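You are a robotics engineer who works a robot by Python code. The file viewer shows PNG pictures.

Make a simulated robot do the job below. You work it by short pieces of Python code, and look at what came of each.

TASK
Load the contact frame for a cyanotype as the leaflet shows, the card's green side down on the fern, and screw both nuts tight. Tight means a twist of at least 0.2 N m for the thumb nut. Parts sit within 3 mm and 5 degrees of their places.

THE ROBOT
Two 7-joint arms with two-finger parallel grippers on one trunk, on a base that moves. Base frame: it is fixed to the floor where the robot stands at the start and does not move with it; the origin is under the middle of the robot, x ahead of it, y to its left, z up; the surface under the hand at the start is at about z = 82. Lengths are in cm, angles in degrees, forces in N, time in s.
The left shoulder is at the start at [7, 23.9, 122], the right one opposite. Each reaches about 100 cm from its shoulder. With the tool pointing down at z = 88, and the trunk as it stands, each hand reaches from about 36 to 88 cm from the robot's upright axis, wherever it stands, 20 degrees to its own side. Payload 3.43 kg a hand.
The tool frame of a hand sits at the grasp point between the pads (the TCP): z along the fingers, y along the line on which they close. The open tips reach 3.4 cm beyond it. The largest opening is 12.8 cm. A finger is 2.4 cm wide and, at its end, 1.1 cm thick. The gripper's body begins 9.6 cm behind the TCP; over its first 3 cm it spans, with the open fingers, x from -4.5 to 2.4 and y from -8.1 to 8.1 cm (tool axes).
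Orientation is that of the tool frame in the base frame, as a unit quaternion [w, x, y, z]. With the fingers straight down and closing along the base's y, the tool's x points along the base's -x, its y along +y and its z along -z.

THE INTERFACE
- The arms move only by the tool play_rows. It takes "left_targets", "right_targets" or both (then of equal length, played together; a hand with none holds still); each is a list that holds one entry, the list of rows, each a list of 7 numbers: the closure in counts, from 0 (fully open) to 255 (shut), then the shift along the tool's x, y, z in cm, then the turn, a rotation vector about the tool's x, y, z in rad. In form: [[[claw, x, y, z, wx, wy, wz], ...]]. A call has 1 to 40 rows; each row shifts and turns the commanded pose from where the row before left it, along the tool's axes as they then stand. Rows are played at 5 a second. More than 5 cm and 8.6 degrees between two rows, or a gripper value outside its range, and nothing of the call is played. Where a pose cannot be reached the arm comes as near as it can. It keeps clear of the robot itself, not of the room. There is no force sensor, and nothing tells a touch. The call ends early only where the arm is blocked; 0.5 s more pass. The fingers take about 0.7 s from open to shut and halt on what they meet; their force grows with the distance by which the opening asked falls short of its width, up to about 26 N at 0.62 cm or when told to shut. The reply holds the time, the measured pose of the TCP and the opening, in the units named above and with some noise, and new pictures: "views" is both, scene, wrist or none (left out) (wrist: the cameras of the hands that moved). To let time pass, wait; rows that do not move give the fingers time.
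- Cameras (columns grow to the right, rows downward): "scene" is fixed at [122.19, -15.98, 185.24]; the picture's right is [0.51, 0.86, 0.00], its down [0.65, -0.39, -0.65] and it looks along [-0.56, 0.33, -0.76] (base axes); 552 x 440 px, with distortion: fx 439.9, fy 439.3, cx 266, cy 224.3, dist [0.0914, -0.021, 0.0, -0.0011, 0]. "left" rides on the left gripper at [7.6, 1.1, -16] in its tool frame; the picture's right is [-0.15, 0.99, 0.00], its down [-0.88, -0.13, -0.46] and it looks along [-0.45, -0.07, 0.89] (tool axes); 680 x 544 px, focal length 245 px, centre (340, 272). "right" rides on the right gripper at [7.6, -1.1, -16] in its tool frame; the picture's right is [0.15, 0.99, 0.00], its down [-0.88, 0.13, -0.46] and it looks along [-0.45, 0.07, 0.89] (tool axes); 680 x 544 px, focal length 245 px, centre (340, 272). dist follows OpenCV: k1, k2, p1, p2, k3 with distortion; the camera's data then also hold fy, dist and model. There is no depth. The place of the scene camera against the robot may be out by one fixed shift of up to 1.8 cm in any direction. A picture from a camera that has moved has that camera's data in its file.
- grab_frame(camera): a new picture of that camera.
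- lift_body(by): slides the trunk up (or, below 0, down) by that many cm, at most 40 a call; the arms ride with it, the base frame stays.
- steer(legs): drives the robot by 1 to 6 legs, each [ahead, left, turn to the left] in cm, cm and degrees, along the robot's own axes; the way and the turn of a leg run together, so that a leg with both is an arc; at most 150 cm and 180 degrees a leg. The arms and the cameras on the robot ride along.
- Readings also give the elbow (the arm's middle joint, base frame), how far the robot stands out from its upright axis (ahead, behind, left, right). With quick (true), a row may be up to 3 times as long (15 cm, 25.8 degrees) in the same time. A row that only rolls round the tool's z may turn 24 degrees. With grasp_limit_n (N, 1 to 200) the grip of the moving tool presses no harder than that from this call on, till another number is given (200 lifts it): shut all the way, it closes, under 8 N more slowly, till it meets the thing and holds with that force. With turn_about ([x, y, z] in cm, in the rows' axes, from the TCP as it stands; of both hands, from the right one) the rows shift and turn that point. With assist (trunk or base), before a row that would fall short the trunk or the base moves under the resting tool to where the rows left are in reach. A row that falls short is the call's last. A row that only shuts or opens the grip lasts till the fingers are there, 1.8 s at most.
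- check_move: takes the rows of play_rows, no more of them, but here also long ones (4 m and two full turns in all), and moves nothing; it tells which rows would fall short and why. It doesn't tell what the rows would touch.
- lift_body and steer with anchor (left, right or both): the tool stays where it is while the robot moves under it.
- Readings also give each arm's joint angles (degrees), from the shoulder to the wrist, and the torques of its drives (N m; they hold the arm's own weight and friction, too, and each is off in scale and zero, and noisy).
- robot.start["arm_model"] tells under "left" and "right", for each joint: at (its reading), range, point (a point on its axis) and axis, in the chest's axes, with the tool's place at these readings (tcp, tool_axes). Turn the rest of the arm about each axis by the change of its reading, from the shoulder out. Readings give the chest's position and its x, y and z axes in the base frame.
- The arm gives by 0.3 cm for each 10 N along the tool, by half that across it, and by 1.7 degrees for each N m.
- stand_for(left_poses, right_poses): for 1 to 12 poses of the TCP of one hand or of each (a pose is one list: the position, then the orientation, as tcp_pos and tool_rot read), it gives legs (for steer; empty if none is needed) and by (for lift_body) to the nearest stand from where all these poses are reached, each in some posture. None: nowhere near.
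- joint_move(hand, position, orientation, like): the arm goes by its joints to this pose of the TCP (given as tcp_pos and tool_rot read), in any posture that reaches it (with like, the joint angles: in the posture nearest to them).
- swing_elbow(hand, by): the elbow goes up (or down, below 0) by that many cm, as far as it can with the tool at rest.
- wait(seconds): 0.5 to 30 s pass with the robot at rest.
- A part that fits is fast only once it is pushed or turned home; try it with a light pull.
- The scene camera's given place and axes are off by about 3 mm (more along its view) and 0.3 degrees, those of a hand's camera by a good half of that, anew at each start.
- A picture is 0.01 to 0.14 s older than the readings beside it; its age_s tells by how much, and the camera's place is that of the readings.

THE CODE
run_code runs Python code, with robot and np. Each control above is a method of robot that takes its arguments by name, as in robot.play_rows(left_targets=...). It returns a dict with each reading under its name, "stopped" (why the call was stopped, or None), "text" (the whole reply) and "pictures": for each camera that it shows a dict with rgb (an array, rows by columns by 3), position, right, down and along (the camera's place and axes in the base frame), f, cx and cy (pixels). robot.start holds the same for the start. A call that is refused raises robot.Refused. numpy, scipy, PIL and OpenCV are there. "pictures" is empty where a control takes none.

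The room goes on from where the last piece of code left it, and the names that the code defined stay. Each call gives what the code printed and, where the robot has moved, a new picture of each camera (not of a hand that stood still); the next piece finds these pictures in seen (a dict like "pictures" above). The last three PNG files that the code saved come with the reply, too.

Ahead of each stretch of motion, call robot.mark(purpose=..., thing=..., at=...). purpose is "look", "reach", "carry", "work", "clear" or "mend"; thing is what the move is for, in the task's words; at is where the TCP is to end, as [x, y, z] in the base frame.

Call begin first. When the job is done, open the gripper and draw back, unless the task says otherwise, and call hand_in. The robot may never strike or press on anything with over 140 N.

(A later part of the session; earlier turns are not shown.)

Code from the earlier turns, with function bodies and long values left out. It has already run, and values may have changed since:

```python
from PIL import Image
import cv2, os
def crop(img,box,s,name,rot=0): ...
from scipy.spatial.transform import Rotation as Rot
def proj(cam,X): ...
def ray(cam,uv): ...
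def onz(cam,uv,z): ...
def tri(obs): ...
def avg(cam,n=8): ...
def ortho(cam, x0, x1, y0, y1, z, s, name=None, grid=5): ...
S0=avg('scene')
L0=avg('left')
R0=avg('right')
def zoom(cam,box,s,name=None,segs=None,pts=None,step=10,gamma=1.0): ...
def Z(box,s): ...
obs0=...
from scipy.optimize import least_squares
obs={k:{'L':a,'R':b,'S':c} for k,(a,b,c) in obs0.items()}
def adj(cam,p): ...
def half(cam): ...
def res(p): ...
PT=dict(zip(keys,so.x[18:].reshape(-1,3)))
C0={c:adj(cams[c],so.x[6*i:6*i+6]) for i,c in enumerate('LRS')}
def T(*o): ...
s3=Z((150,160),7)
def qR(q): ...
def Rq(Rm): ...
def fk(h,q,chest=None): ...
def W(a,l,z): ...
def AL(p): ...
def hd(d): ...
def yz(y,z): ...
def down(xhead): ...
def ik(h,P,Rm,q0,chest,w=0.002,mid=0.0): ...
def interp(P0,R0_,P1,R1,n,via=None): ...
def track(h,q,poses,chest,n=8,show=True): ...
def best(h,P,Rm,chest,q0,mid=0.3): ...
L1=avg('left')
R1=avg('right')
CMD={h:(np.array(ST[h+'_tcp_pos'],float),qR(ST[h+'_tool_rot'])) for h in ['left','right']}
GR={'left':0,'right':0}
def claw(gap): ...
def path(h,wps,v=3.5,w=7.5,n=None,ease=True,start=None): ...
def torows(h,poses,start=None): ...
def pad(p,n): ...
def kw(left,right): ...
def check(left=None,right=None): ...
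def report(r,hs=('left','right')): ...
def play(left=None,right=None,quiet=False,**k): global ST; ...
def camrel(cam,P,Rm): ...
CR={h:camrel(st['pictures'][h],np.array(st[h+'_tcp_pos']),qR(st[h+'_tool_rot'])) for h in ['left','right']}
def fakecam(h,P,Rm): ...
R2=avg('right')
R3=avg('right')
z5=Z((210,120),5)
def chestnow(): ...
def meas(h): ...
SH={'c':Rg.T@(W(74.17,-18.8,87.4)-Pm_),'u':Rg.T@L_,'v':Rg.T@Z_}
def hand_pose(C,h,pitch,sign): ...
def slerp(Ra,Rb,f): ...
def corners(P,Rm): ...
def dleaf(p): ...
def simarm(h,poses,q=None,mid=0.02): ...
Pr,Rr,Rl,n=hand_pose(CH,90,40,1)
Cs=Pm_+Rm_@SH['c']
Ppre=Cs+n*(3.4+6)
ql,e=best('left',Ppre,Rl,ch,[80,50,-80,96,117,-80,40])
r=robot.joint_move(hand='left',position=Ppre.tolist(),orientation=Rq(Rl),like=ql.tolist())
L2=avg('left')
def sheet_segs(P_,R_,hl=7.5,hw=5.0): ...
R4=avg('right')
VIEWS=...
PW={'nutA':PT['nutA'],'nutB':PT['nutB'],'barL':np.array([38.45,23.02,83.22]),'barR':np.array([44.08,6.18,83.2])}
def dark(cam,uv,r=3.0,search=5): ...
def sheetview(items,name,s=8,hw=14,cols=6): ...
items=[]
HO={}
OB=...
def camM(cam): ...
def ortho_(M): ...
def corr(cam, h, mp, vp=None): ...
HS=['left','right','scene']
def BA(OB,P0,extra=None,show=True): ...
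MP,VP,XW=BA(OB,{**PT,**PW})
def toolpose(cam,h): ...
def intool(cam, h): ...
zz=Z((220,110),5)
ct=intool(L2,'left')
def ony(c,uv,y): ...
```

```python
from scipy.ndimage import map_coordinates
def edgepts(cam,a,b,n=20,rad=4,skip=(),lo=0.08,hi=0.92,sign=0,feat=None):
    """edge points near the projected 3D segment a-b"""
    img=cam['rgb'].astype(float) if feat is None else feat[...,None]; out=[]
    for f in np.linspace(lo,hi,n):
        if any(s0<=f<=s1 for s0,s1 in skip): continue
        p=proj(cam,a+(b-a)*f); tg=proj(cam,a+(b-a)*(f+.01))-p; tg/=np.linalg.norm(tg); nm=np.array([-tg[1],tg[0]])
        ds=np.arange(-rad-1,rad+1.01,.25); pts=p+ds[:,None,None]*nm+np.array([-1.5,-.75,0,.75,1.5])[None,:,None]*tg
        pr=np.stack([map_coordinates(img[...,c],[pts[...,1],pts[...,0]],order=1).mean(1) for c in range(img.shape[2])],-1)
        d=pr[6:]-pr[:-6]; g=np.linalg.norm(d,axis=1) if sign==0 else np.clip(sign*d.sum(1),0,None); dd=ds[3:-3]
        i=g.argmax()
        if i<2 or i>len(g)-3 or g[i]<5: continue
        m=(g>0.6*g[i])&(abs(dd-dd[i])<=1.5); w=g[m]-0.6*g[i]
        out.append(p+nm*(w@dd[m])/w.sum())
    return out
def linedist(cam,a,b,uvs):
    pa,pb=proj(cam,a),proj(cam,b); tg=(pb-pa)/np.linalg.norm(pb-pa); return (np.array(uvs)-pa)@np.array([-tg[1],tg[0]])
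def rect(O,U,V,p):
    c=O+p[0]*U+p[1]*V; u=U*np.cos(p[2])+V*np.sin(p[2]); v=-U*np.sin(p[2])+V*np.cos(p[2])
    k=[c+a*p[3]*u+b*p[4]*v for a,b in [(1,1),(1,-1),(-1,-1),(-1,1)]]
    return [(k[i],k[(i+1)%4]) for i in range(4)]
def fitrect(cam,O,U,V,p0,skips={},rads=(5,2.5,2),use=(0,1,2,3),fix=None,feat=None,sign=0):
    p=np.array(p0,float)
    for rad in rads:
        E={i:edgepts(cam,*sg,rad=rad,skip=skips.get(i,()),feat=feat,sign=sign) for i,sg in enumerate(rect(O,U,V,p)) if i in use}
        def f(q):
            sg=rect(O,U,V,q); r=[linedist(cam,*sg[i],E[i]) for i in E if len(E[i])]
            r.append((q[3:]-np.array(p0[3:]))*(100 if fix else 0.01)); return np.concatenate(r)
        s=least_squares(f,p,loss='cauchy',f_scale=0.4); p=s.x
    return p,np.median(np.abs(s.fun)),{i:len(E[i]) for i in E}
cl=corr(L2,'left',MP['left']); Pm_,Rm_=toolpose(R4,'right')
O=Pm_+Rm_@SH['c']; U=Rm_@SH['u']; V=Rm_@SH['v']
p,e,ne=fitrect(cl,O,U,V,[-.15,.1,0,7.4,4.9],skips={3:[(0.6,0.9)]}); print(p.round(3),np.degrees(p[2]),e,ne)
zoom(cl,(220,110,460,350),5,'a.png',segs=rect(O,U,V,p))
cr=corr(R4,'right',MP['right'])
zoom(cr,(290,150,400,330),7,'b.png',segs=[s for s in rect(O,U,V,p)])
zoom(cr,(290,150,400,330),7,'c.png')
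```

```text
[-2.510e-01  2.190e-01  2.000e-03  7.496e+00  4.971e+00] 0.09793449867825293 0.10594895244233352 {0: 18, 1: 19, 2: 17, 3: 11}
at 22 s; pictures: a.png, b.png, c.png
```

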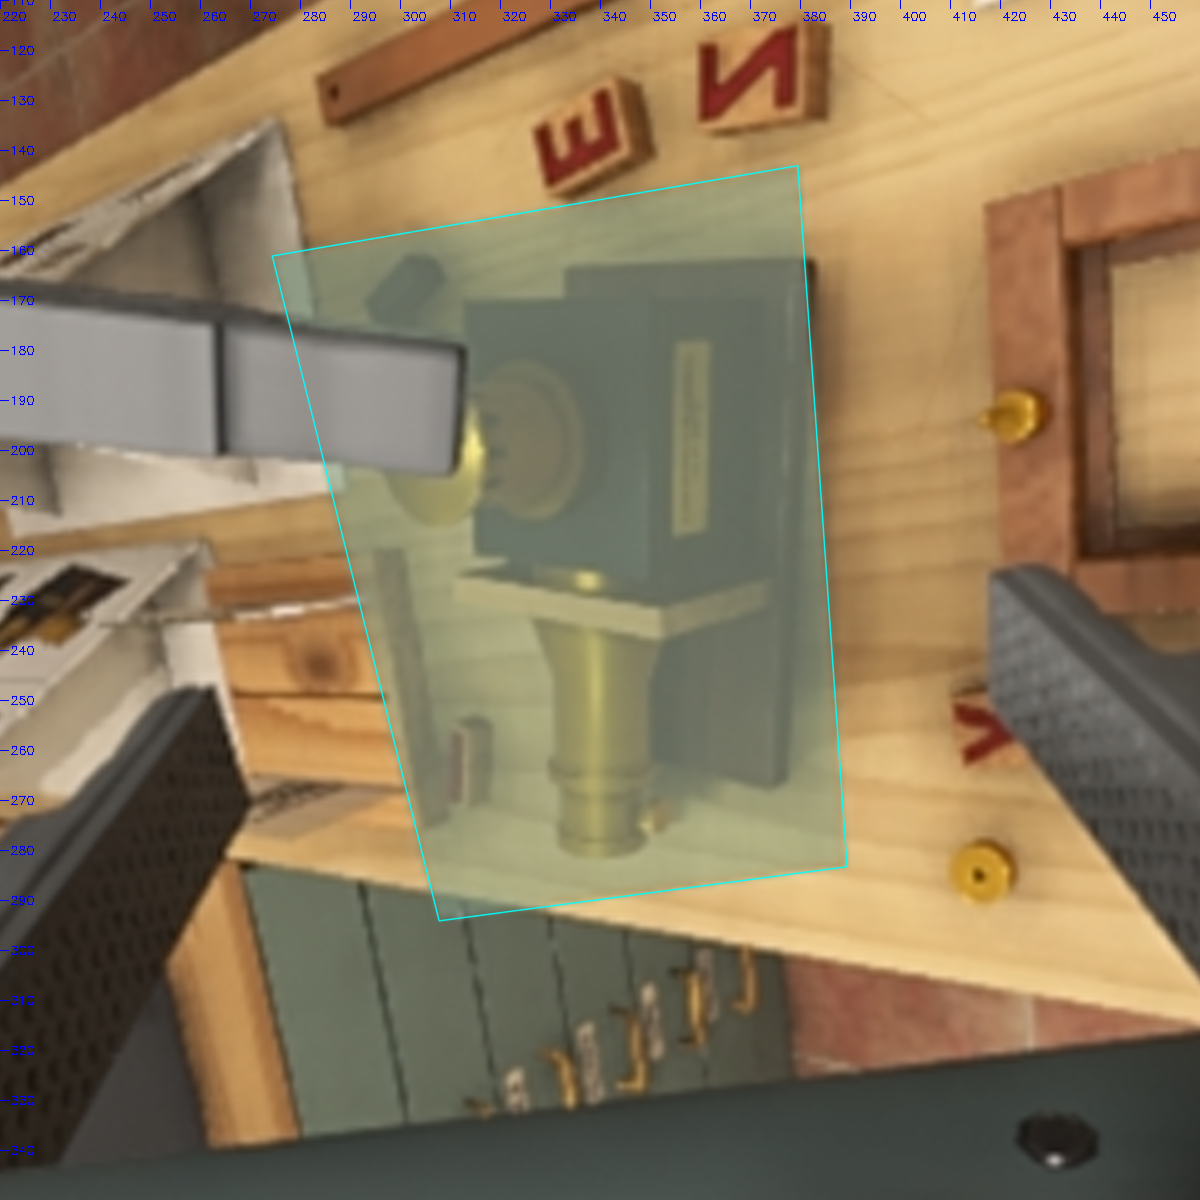

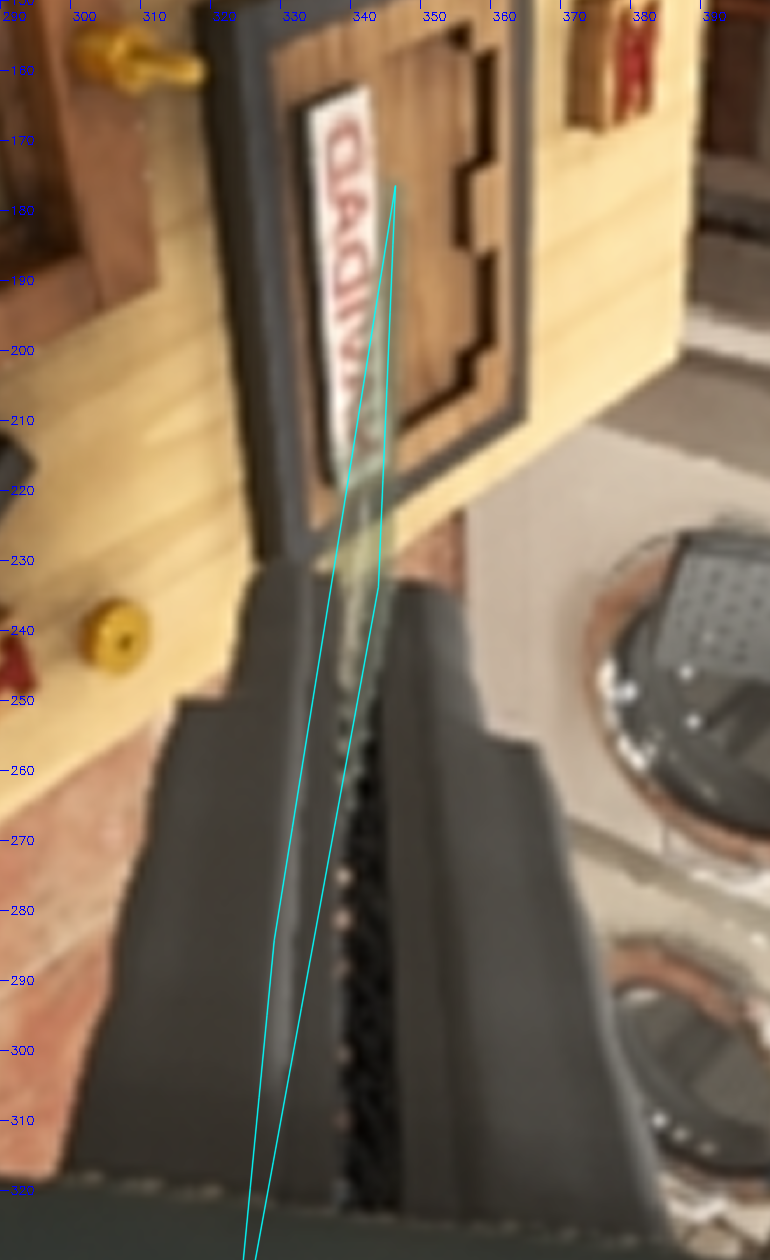

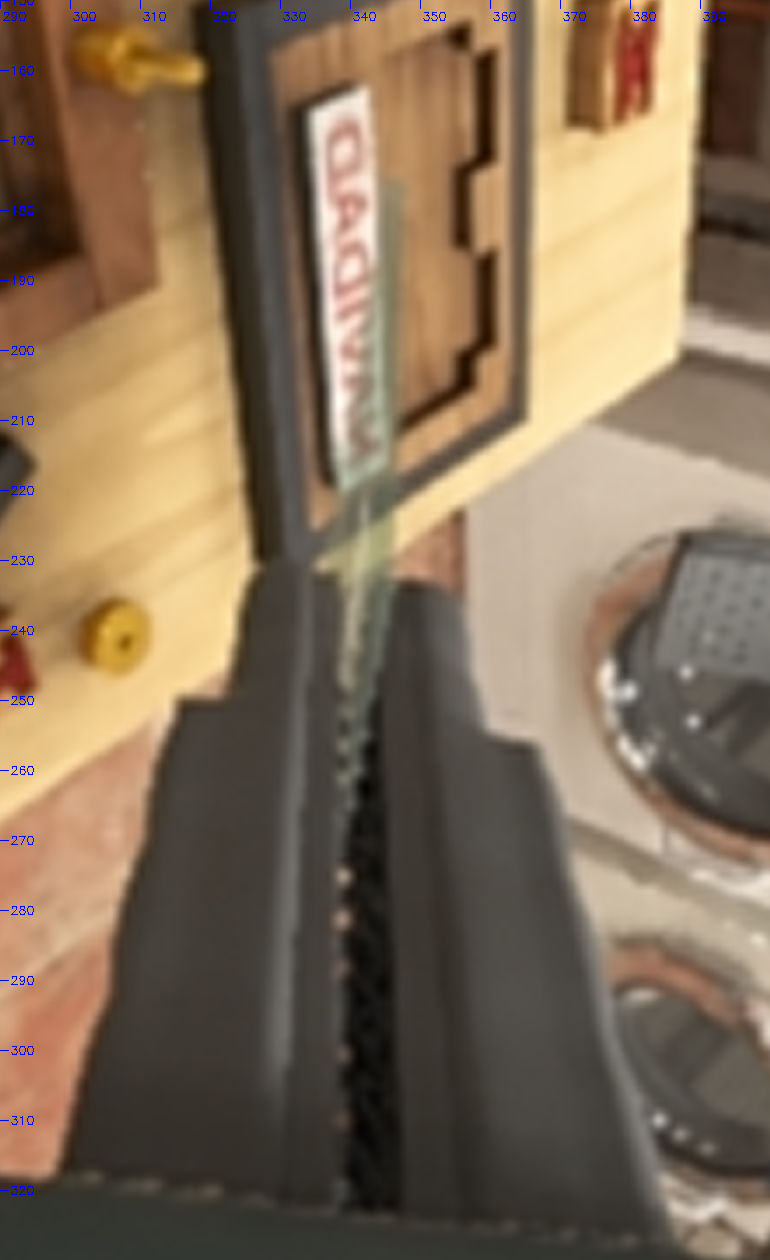

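```python
def sheet_from(O,U,V,p):
    c=O+p[0]*U+p[1]*V; u=U*np.cos(p[2])+V*np.sin(p[2]); v=-U*np.sin(p[2])+V*np.cos(p[2]); return c,u,v
Cs,us,vs=sheet_from(O,U,V,p)
ns=np.cross(us,vs); ns*=np.sign(ns@n)
xs=us*np.sign(us@CMD['left'][1][:,0]); Rlg=yz(np.cross(-ns,xs),-ns)
Plg=Cs+ns*2.98
print(np.degrees(Rot.from_matrix(Rlg@CMD['left'][1].T).as_rotvec()).round(2))
pl=path('left',[(Plg+ns*2,Rlg,claw(11.8)),(Plg,Rlg,claw(11.6))],v=1.8)
check(left=pl)
r=play(left=pl); report(r,['right'])
L3=avg('left'); R5=avg('right')
cl=corr(L3,'left',MP['left']); cr=corr(R5,'right',MP['right'])
def finger_segs(P_,R_,gap,z0=-2,z1=3.4):
    sg=[]
    for s in (-1,1):
        k=[P_+R_@np.array([x,s*gap/2,z]) for x,z in [(1.2,z0),(1.2,z1),(-1.2,z1),(-1.2,z0)]]
        sg+=[(k[i],k[i+1],(255,0,255)) for i in range(3)]
    return sg
sg=rect(O,U,V,p)+finger_segs(*toolpose(L3,'left'),r['left_finger_gap'])
zoom(cl,(220,110,460,350),5,'a.png',segs=sg)
zoom(cr,(290,170,440,330),7,'b.png',segs=sg)
zoom(cr,(290,170,440,330),7,'c.png',gamma=0.7)
```

```text
[-0.05 -0.02  0.28]
every row is in reach
t 23.7 stopped None chest z 129.67
left AL [ 66.7   27.69 110.46] err [-0.04  0.1  -0.03] [-0.14  0.07  0.01] gap 11.6 q [78.0, 49.4, -72.8, 93.6, 119.1, -81.2, 39.1] elbow [ 44.  62. 125.] 
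   tq [22.22, 3.42, 8.85, 1.07, 0.7, 0.46, -0.02]
t 23.7 stopped None chest z 129.67
right AL [ 61.26  22.24 112.22] err [ 0.01 -0.09  0.03] [-0.14 -0.11  0.31] gap 0.21 q [87.6, 21.4, -90.5, 117.6, -119.1, 45.6, -54.7] elbow [ 55. -29. 128.] 
   tq [24.12, 0.02, 10.33, 0.63, -0.62, -0.86, 0.03]
at 24 s; pictures: scene, left, a.png, b.png, c.png
```

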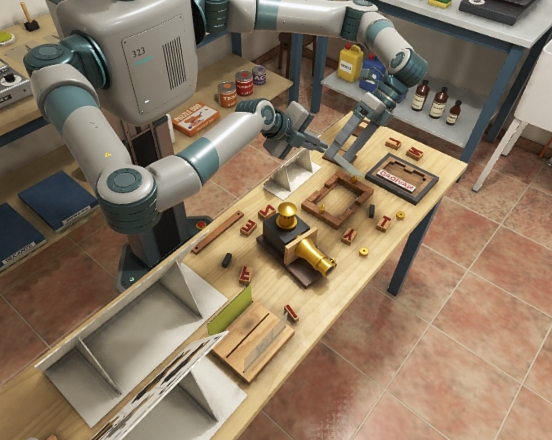

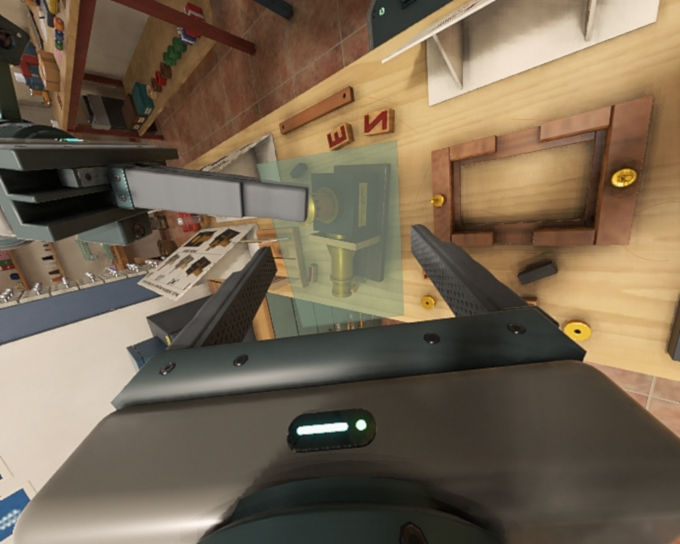

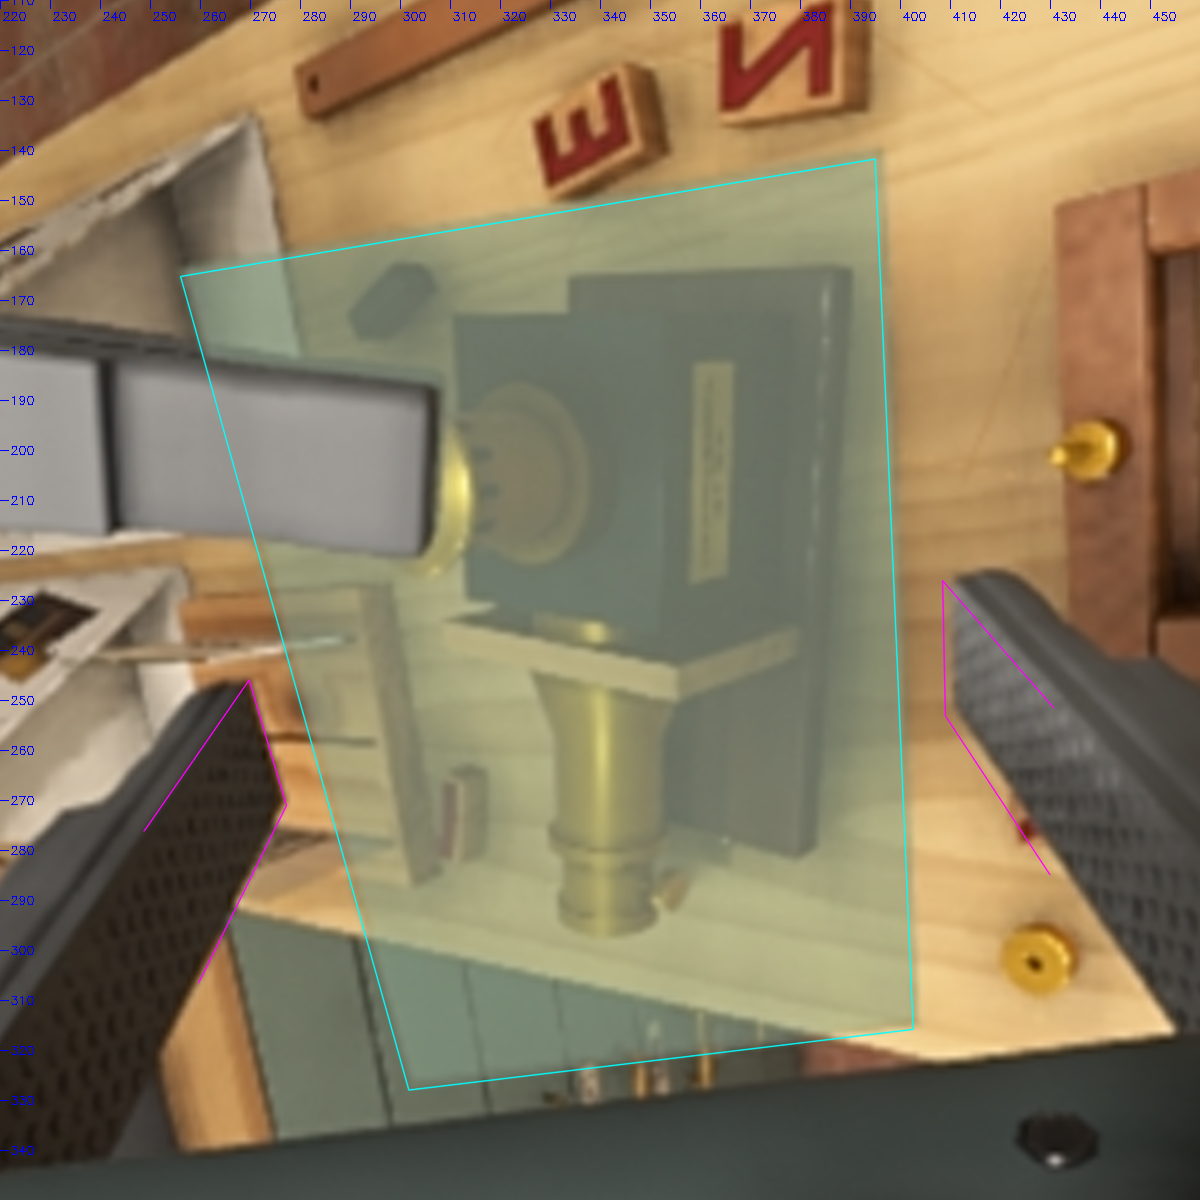

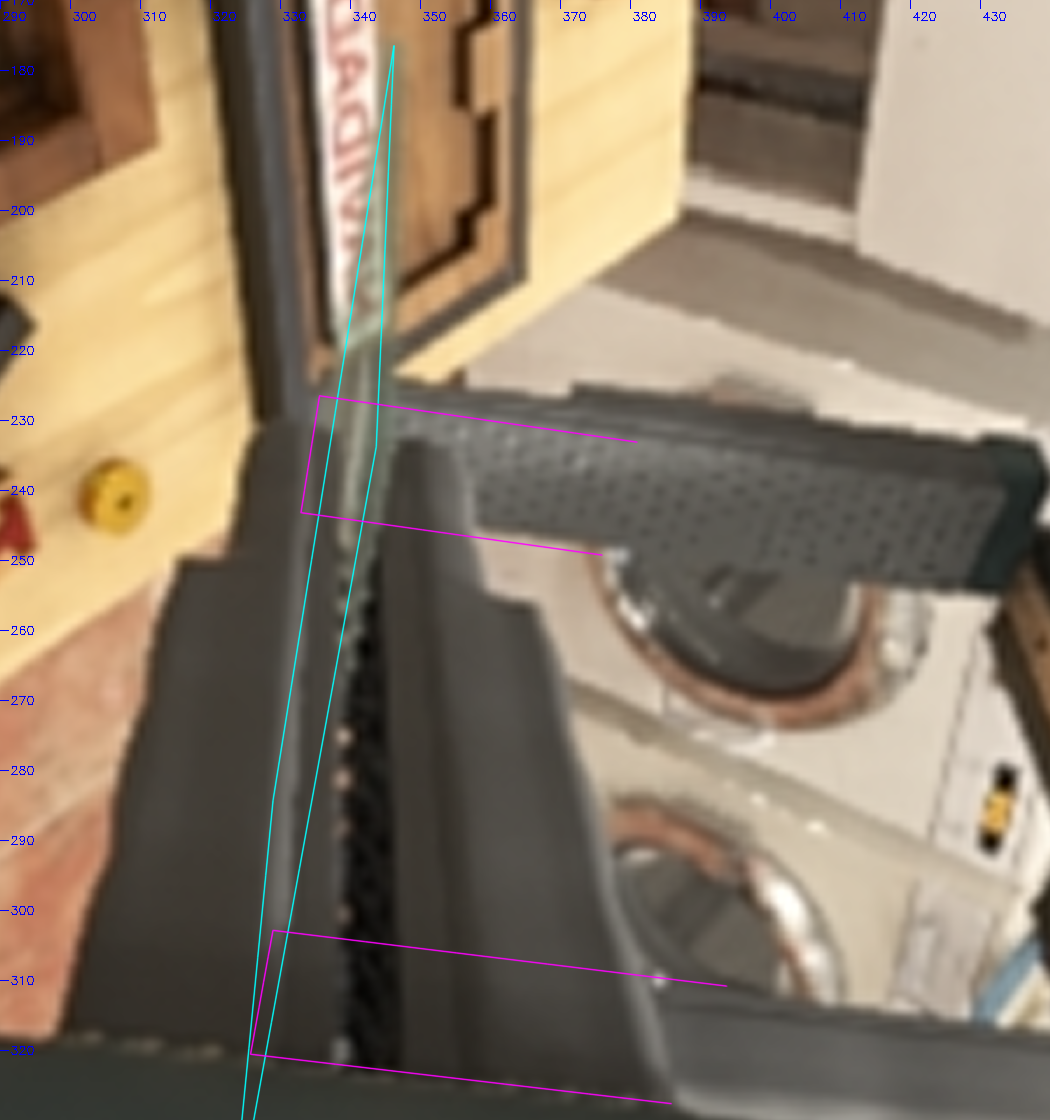

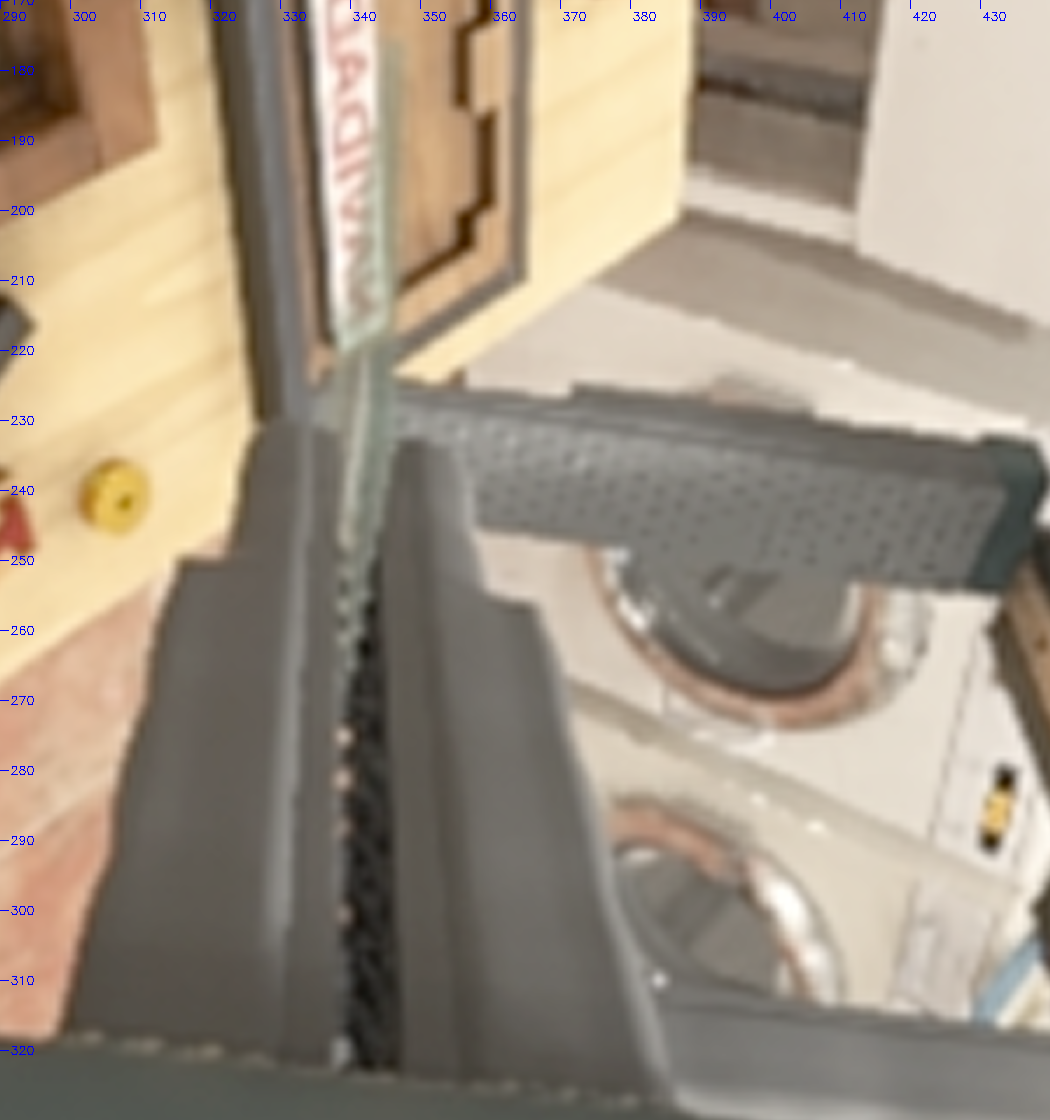

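```python
r=play(left=[(Plg,Rlg,255)],grasp_limit_n=10); report(r,['right'])
L4=avg('left',4)
cl=corr(L4,'left',MP['left'])
zoom(cl,(220,110,460,350),5,'a.png',segs=finger_segs(*toolpose(L4,'left'),r['left_finger_gap']),gamma=0.8)
```

```text
t 25.1 stopped None chest z 129.67
left AL [ 66.73  27.68 110.44] err [-0.01  0.09 -0.05] [-0.26  0.21 -0.01] gap 9.96 q [77.9, 49.4, -72.8, 93.6, 119.1, -81.2, 39.0] elbow [ 44.  62. 124.] 
   tq [22.15, 2.71, 8.61, 0.72, 0.56, 0.28, -0.03]
t 25.1 stopped None chest z 129.67
right AL [ 61.27  22.25 112.2 ] err [ 0.02 -0.08  0.01] [-0.04  0.18  0.2 ] gap 0.21 q [87.7, 21.4, -90.6, 117.5, -118.9, 45.6, -54.8] elbow [ 55. -29. 128.] 
   tq [25.36, -0.33, 10.98, 0.66, -0.87, -0.77, -0.04]
at 25 s; pictures: scene, left, a.png
```

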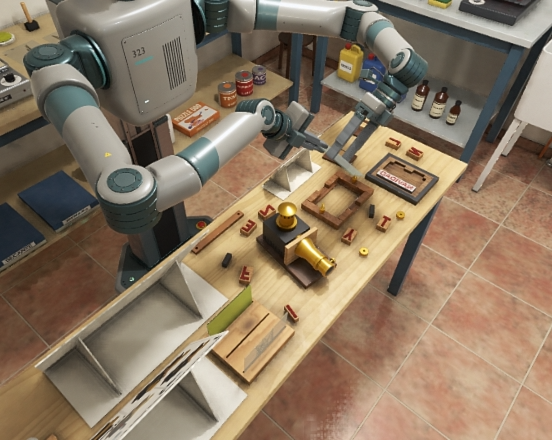

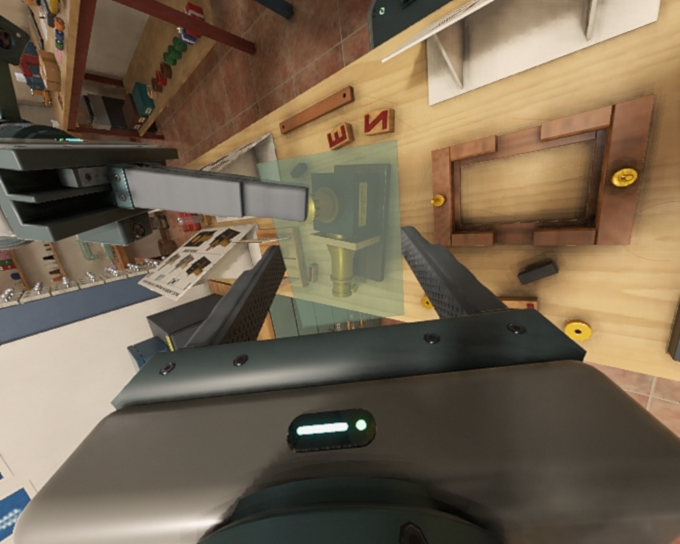

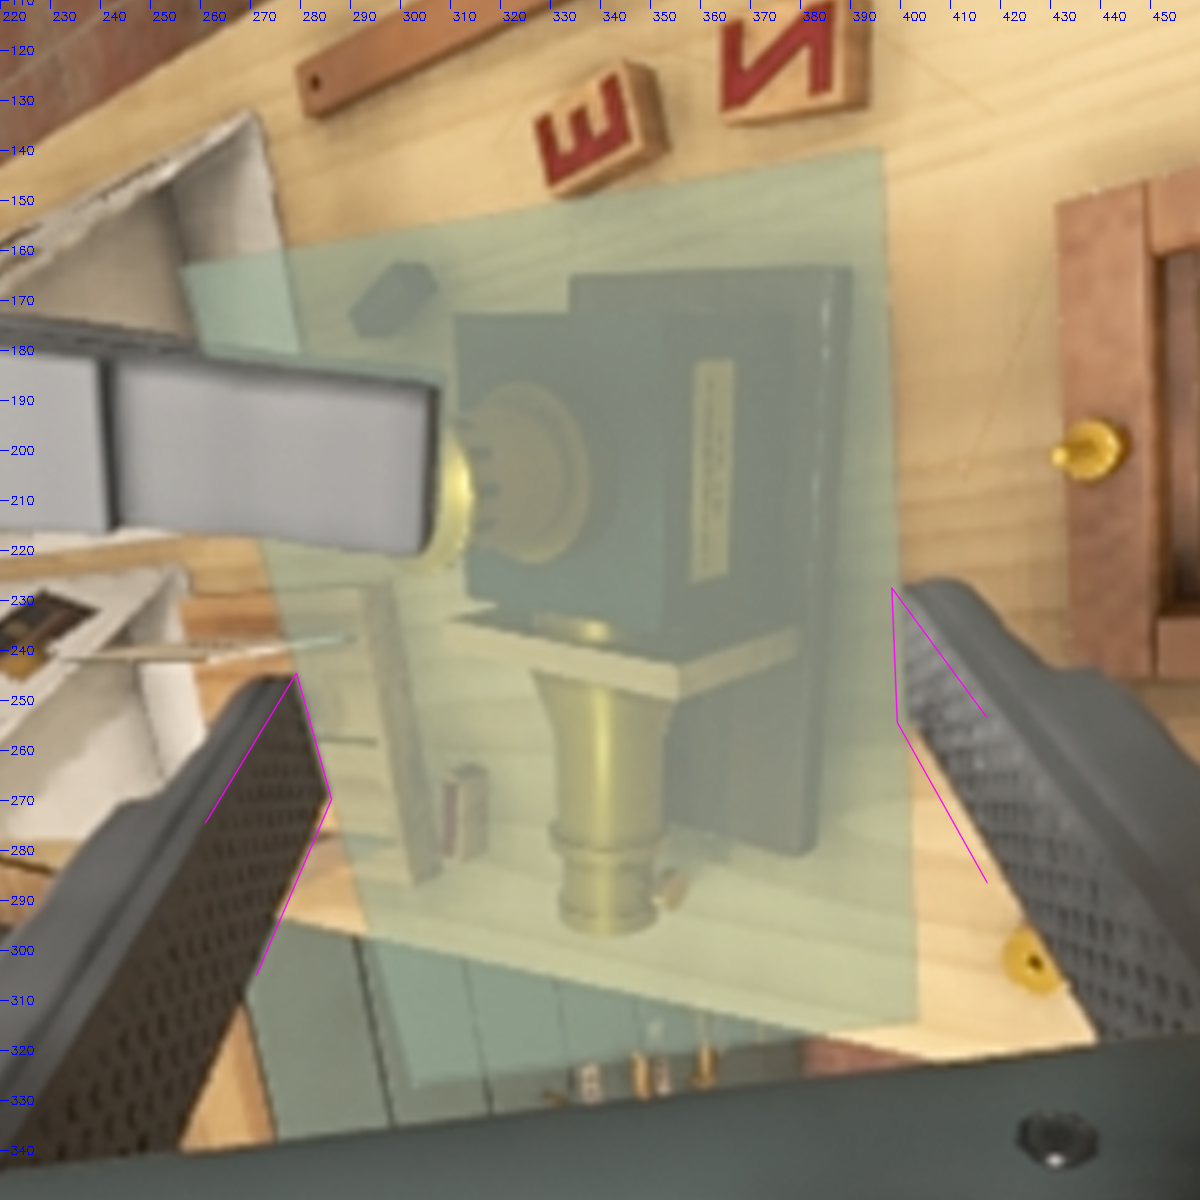

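```python
robot.mark(purpose='clear',thing='glass',at=(Pr-Rr[:,2]*6).round(1).tolist())
GR['right']=255
p=[(Pr,Rr,claw(2.0))]
GR['right']=claw(2.0)
p+=path('right',[(Pr-Rr[:,2]*6,Rr,claw(3.0))],v=2.5)
GR['right']=255
r=play(right=p); report(r,['left'])
L5=avg('left'); R6=avg('right')
cl=corr(L5,'left',MP['left']); cr=corr(R6,'right',MP['right'])
Pl_,Rl_=toolpose(L5,'left')
pg,e,ne=fitrect(cl,Pl_+Rl_[:,2]*2.98,Rl_[:,0],Rl_[:,1],[0,0,0,7.5,5.0],skips={1:[(0.35,0.65)],3:[(0.35,0.65)]}); print(pg.round(3),e,ne)
sg=rect(Pl_+Rl_[:,2]*2.98,Rl_[:,0],Rl_[:,1],pg)
zoom(cl,(220,110,460,350),5,'a.png',segs=sg)
zoom(cr,(290,150,440,330),7,'b.png',segs=sg+finger_segs(Pl_,Rl_,9.96))
zoom(cr,(290,150,440,330),7,'c.png',gamma=0.7)
```

```text
t 27.2 stopped None chest z 129.67
right AL [ 59.73  17.89 116.1 ] err [-0.06 -0.08  0.05] [-0.04  0.18  0.2 ] gap 3.02 q [91.3, 27.5, -88.3, 123.6, -113.5, 47.0, -55.6] elbow [ 53. -33. 130.] 
   tq [23.65, -0.02, 8.88, 0.8, -0.38, -0.63, -0.03]
t 27.2 stopped None chest z 129.67
left AL [ 66.8   27.59 110.47] err [ 0.06 -0.01 -0.02] [-0.26  0.28 -0.15] gap 9.96 q [77.8, 49.4, -72.8, 93.5, 119.1, -81.2, 39.0] elbow [ 45.  62. 124.] 
   tq [23.42, 2.94, 9.09, 1.26, 0.82, 0.49, 0.0]
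[ 1.180e-01  1.120e-01 -5.000e-03  7.448e+00  4.956e+00] 0.18556071063996946 {0: 18, 1: 12, 2: 19, 3: 14}
at 27 s; pictures: scene, right, a.png, b.png, c.png
```

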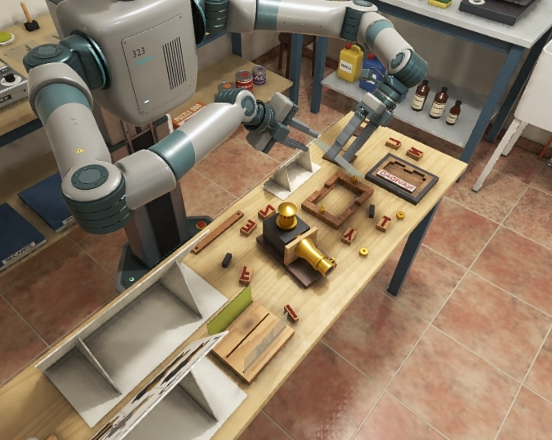

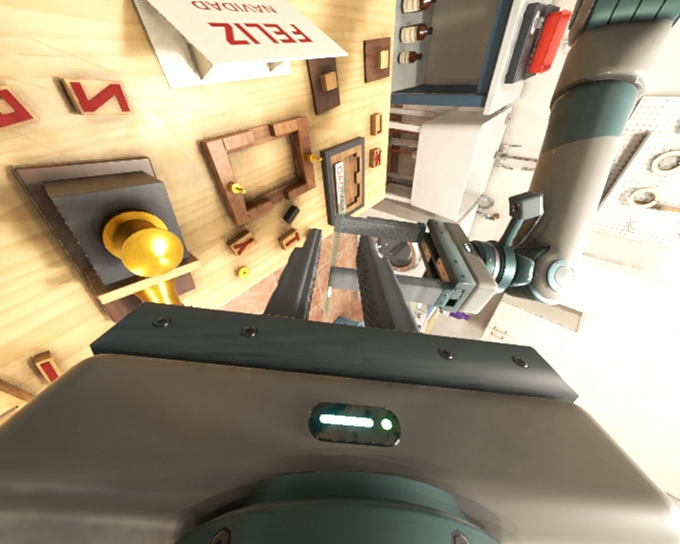

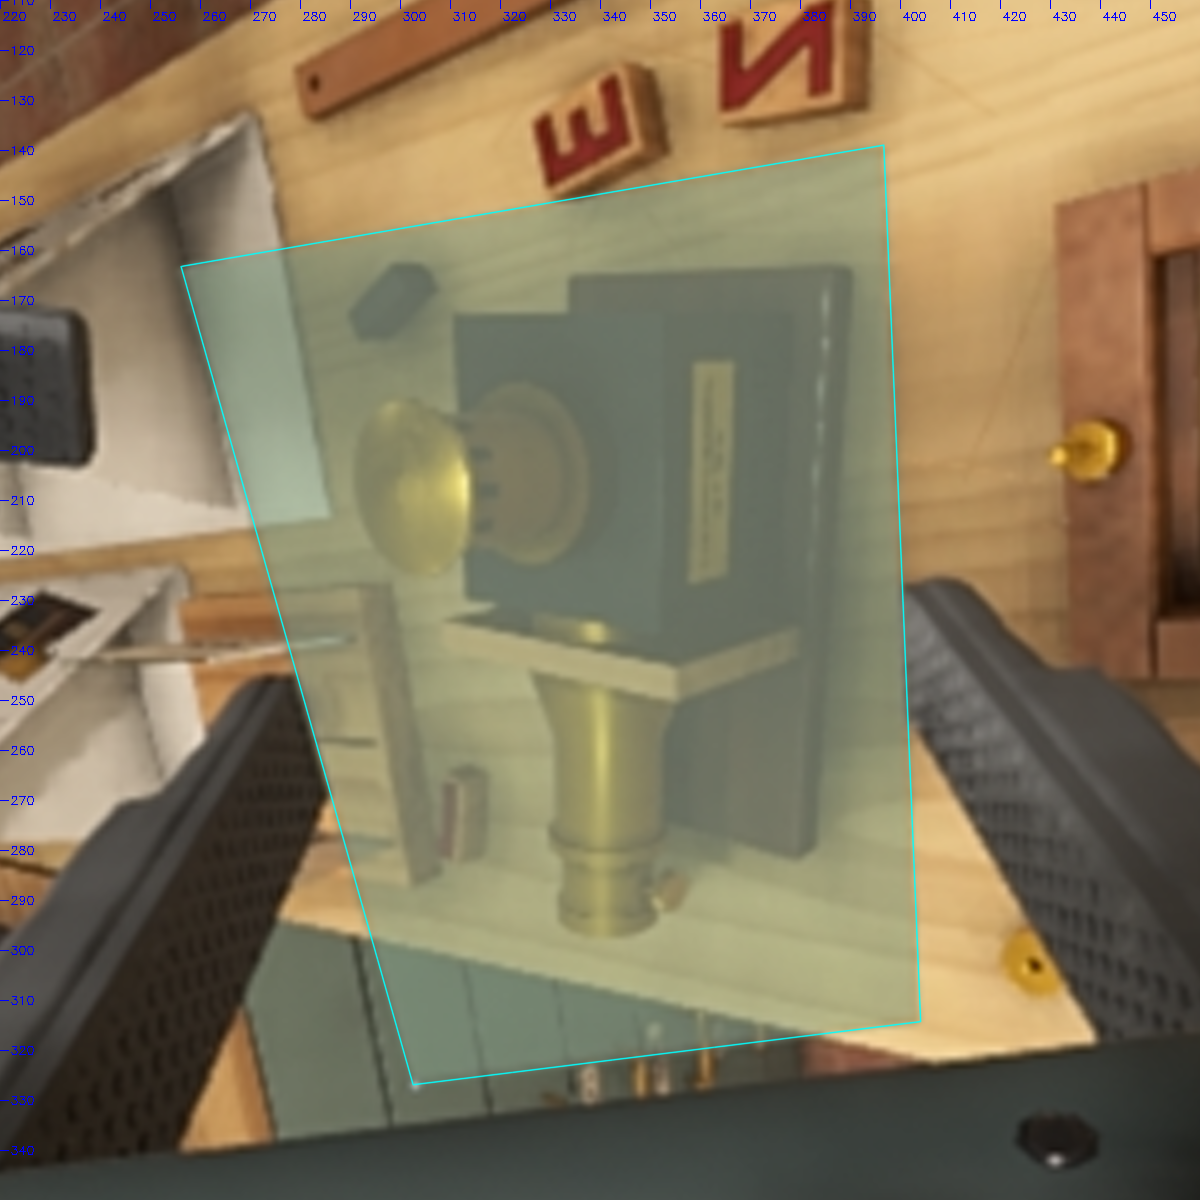

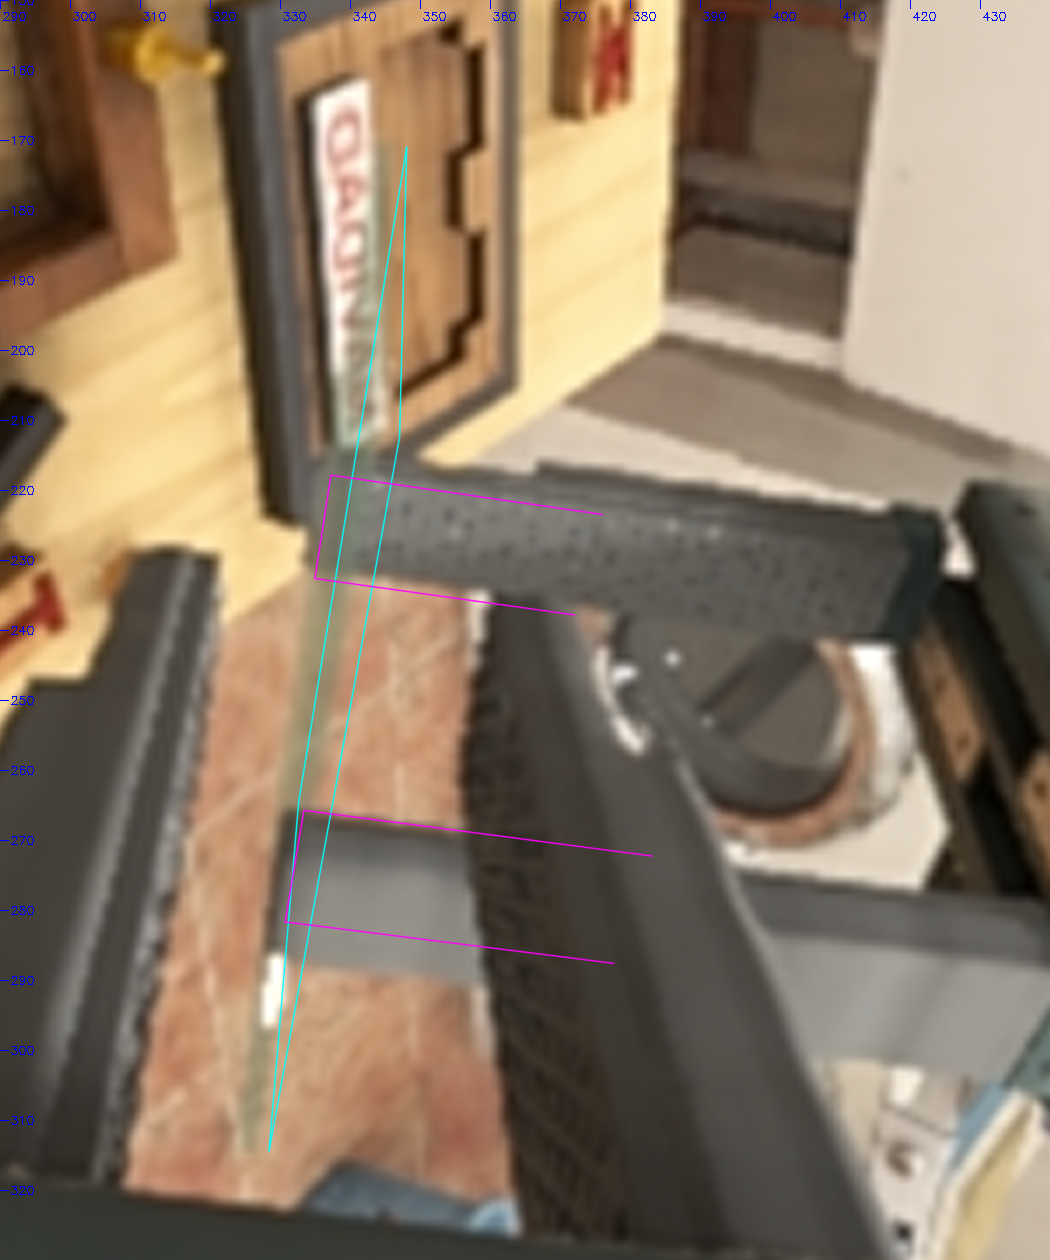

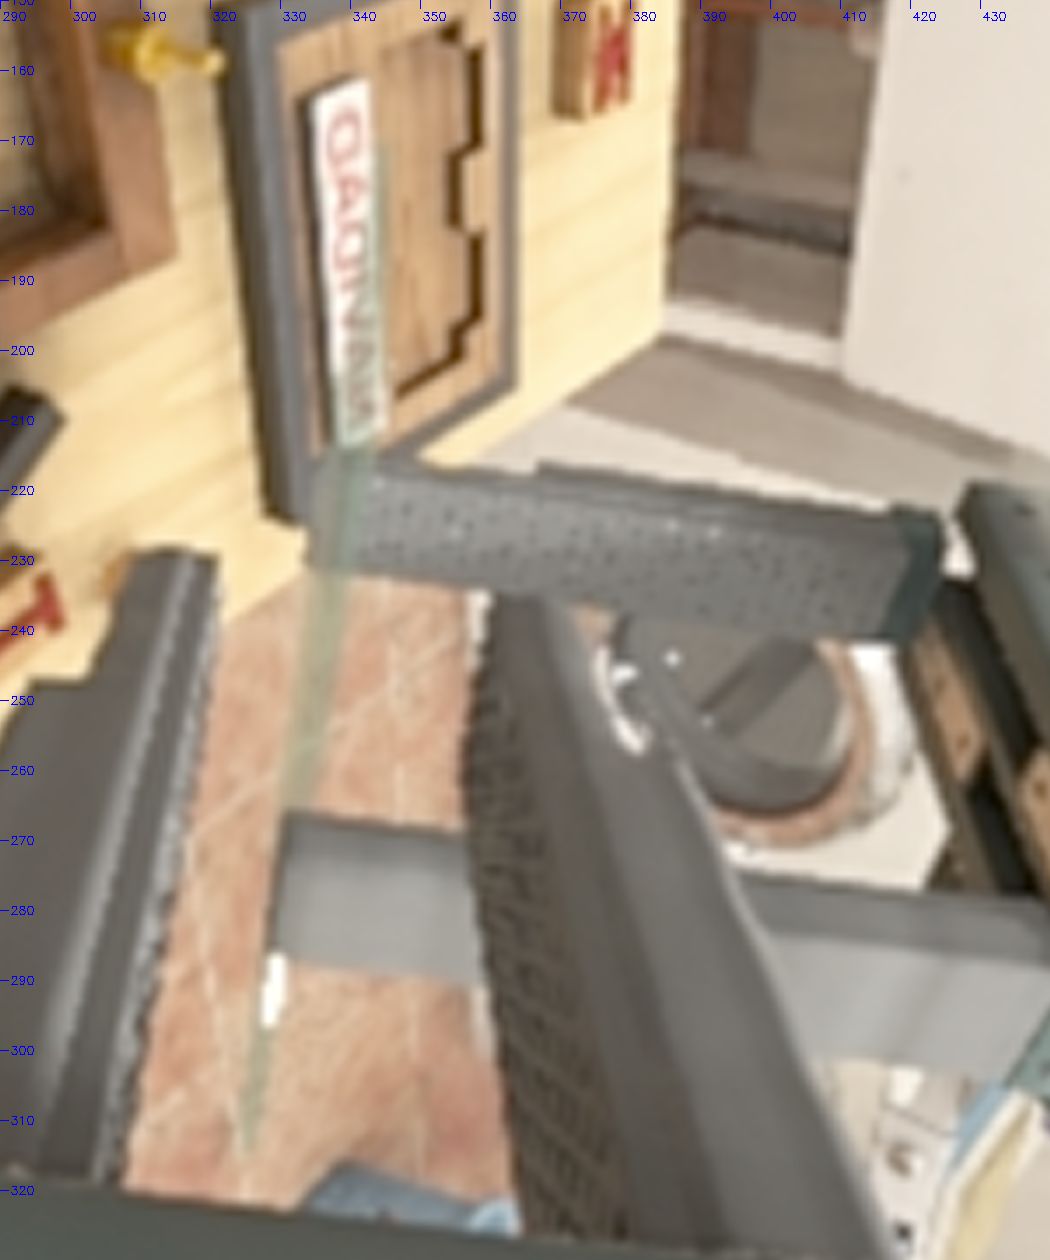

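```python
VIEWS.update({'L3':('left',L3,1),'L5':('left',L5,1),'R6':('right',R6,1)})
def fr(F,a,l,z):
    y=F['yaw']; return W(F['a']+a*np.cos(y)-l*np.sin(y),F['l']+a*np.sin(y)+l*np.cos(y),z)
def frame_edges(F):
    E={}
    oa,ol,ia,il,wa,wl,nw,zt,zl,zb=[F[k] for k in 'oa ol ia il wa wl nw zt zl zb'.split()]
    for s in (-1,1):
        E['oe',s]=(fr(F,-oa,s*ol,zt),fr(F,oa,s*ol,zt))
        E['ie',s]=(fr(F,-ia,s*il,zt),fr(F,ia,s*il,zt))
        E['we',s]=(fr(F,-wa,s*wl,zl),fr(F,wa,s*wl,zl))
        E['ws',s]=(fr(F,s*wa,-wl,zl),fr(F,s*wa,wl,zl))
        E['le',s]=(fr(F,-ia,s*il,zl),fr(F,ia,s*il,zl))
        E['on',s]=(fr(F,s*oa,-nw,zl),fr(F,s*oa,nw,zl))
        for t in (-1,1):
            E['os',s,t]=(fr(F,s*oa,t*nw,zt),fr(F,s*oa,t*ol,zt))
            E['is',s,t]=(fr(F,s*ia,t*nw,zt),fr(F,s*ia,t*il,zt))
            E['nt',s,t]=(fr(F,s*ia,t*nw,zt),fr(F,s*oa,t*nw,zt))
            E['nb',s,t]=(fr(F,s*ia,t*nw,zl),fr(F,s*oa,t*nw,zl))
    return E
F=dict(a=63.5,l=35.05,yaw=0.0,oa=7.0,ol=10.1,ia=5.2,il=7.7,wa=4.4,wl=6.9,nw=2.3,zt=84.45,zl=83.0,zb=82.1,sl=8.87,zs=88.4,zc=86.0)
def studs(F): return [(fr(F,0,s*F['sl'],F['zt']),fr(F,0,s*F['sl'],F['zs']),(255,0,255)) for s in (-1,1)]
def cc(v): return corr(VIEWS[v][1],VIEWS[v][0],MP[VIEWS[v][0]],VP.get(v))
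zoom(cc('L3'),(420,85,670,265),5.5,'a.png',segs=list(frame_edges(F).values())+studs(F))
zoom(cc('R2'),(455,0,665,170),6.5,'b.png',segs=list(frame_edges(F).values())+studs(F))
zoom(cc('R4'),(170,100,330,240),8,'c.png',segs=list(frame_edges(F).values())+studs(F))
```

```text
at 27 s; pictures: a.png, b.png, c.png
```

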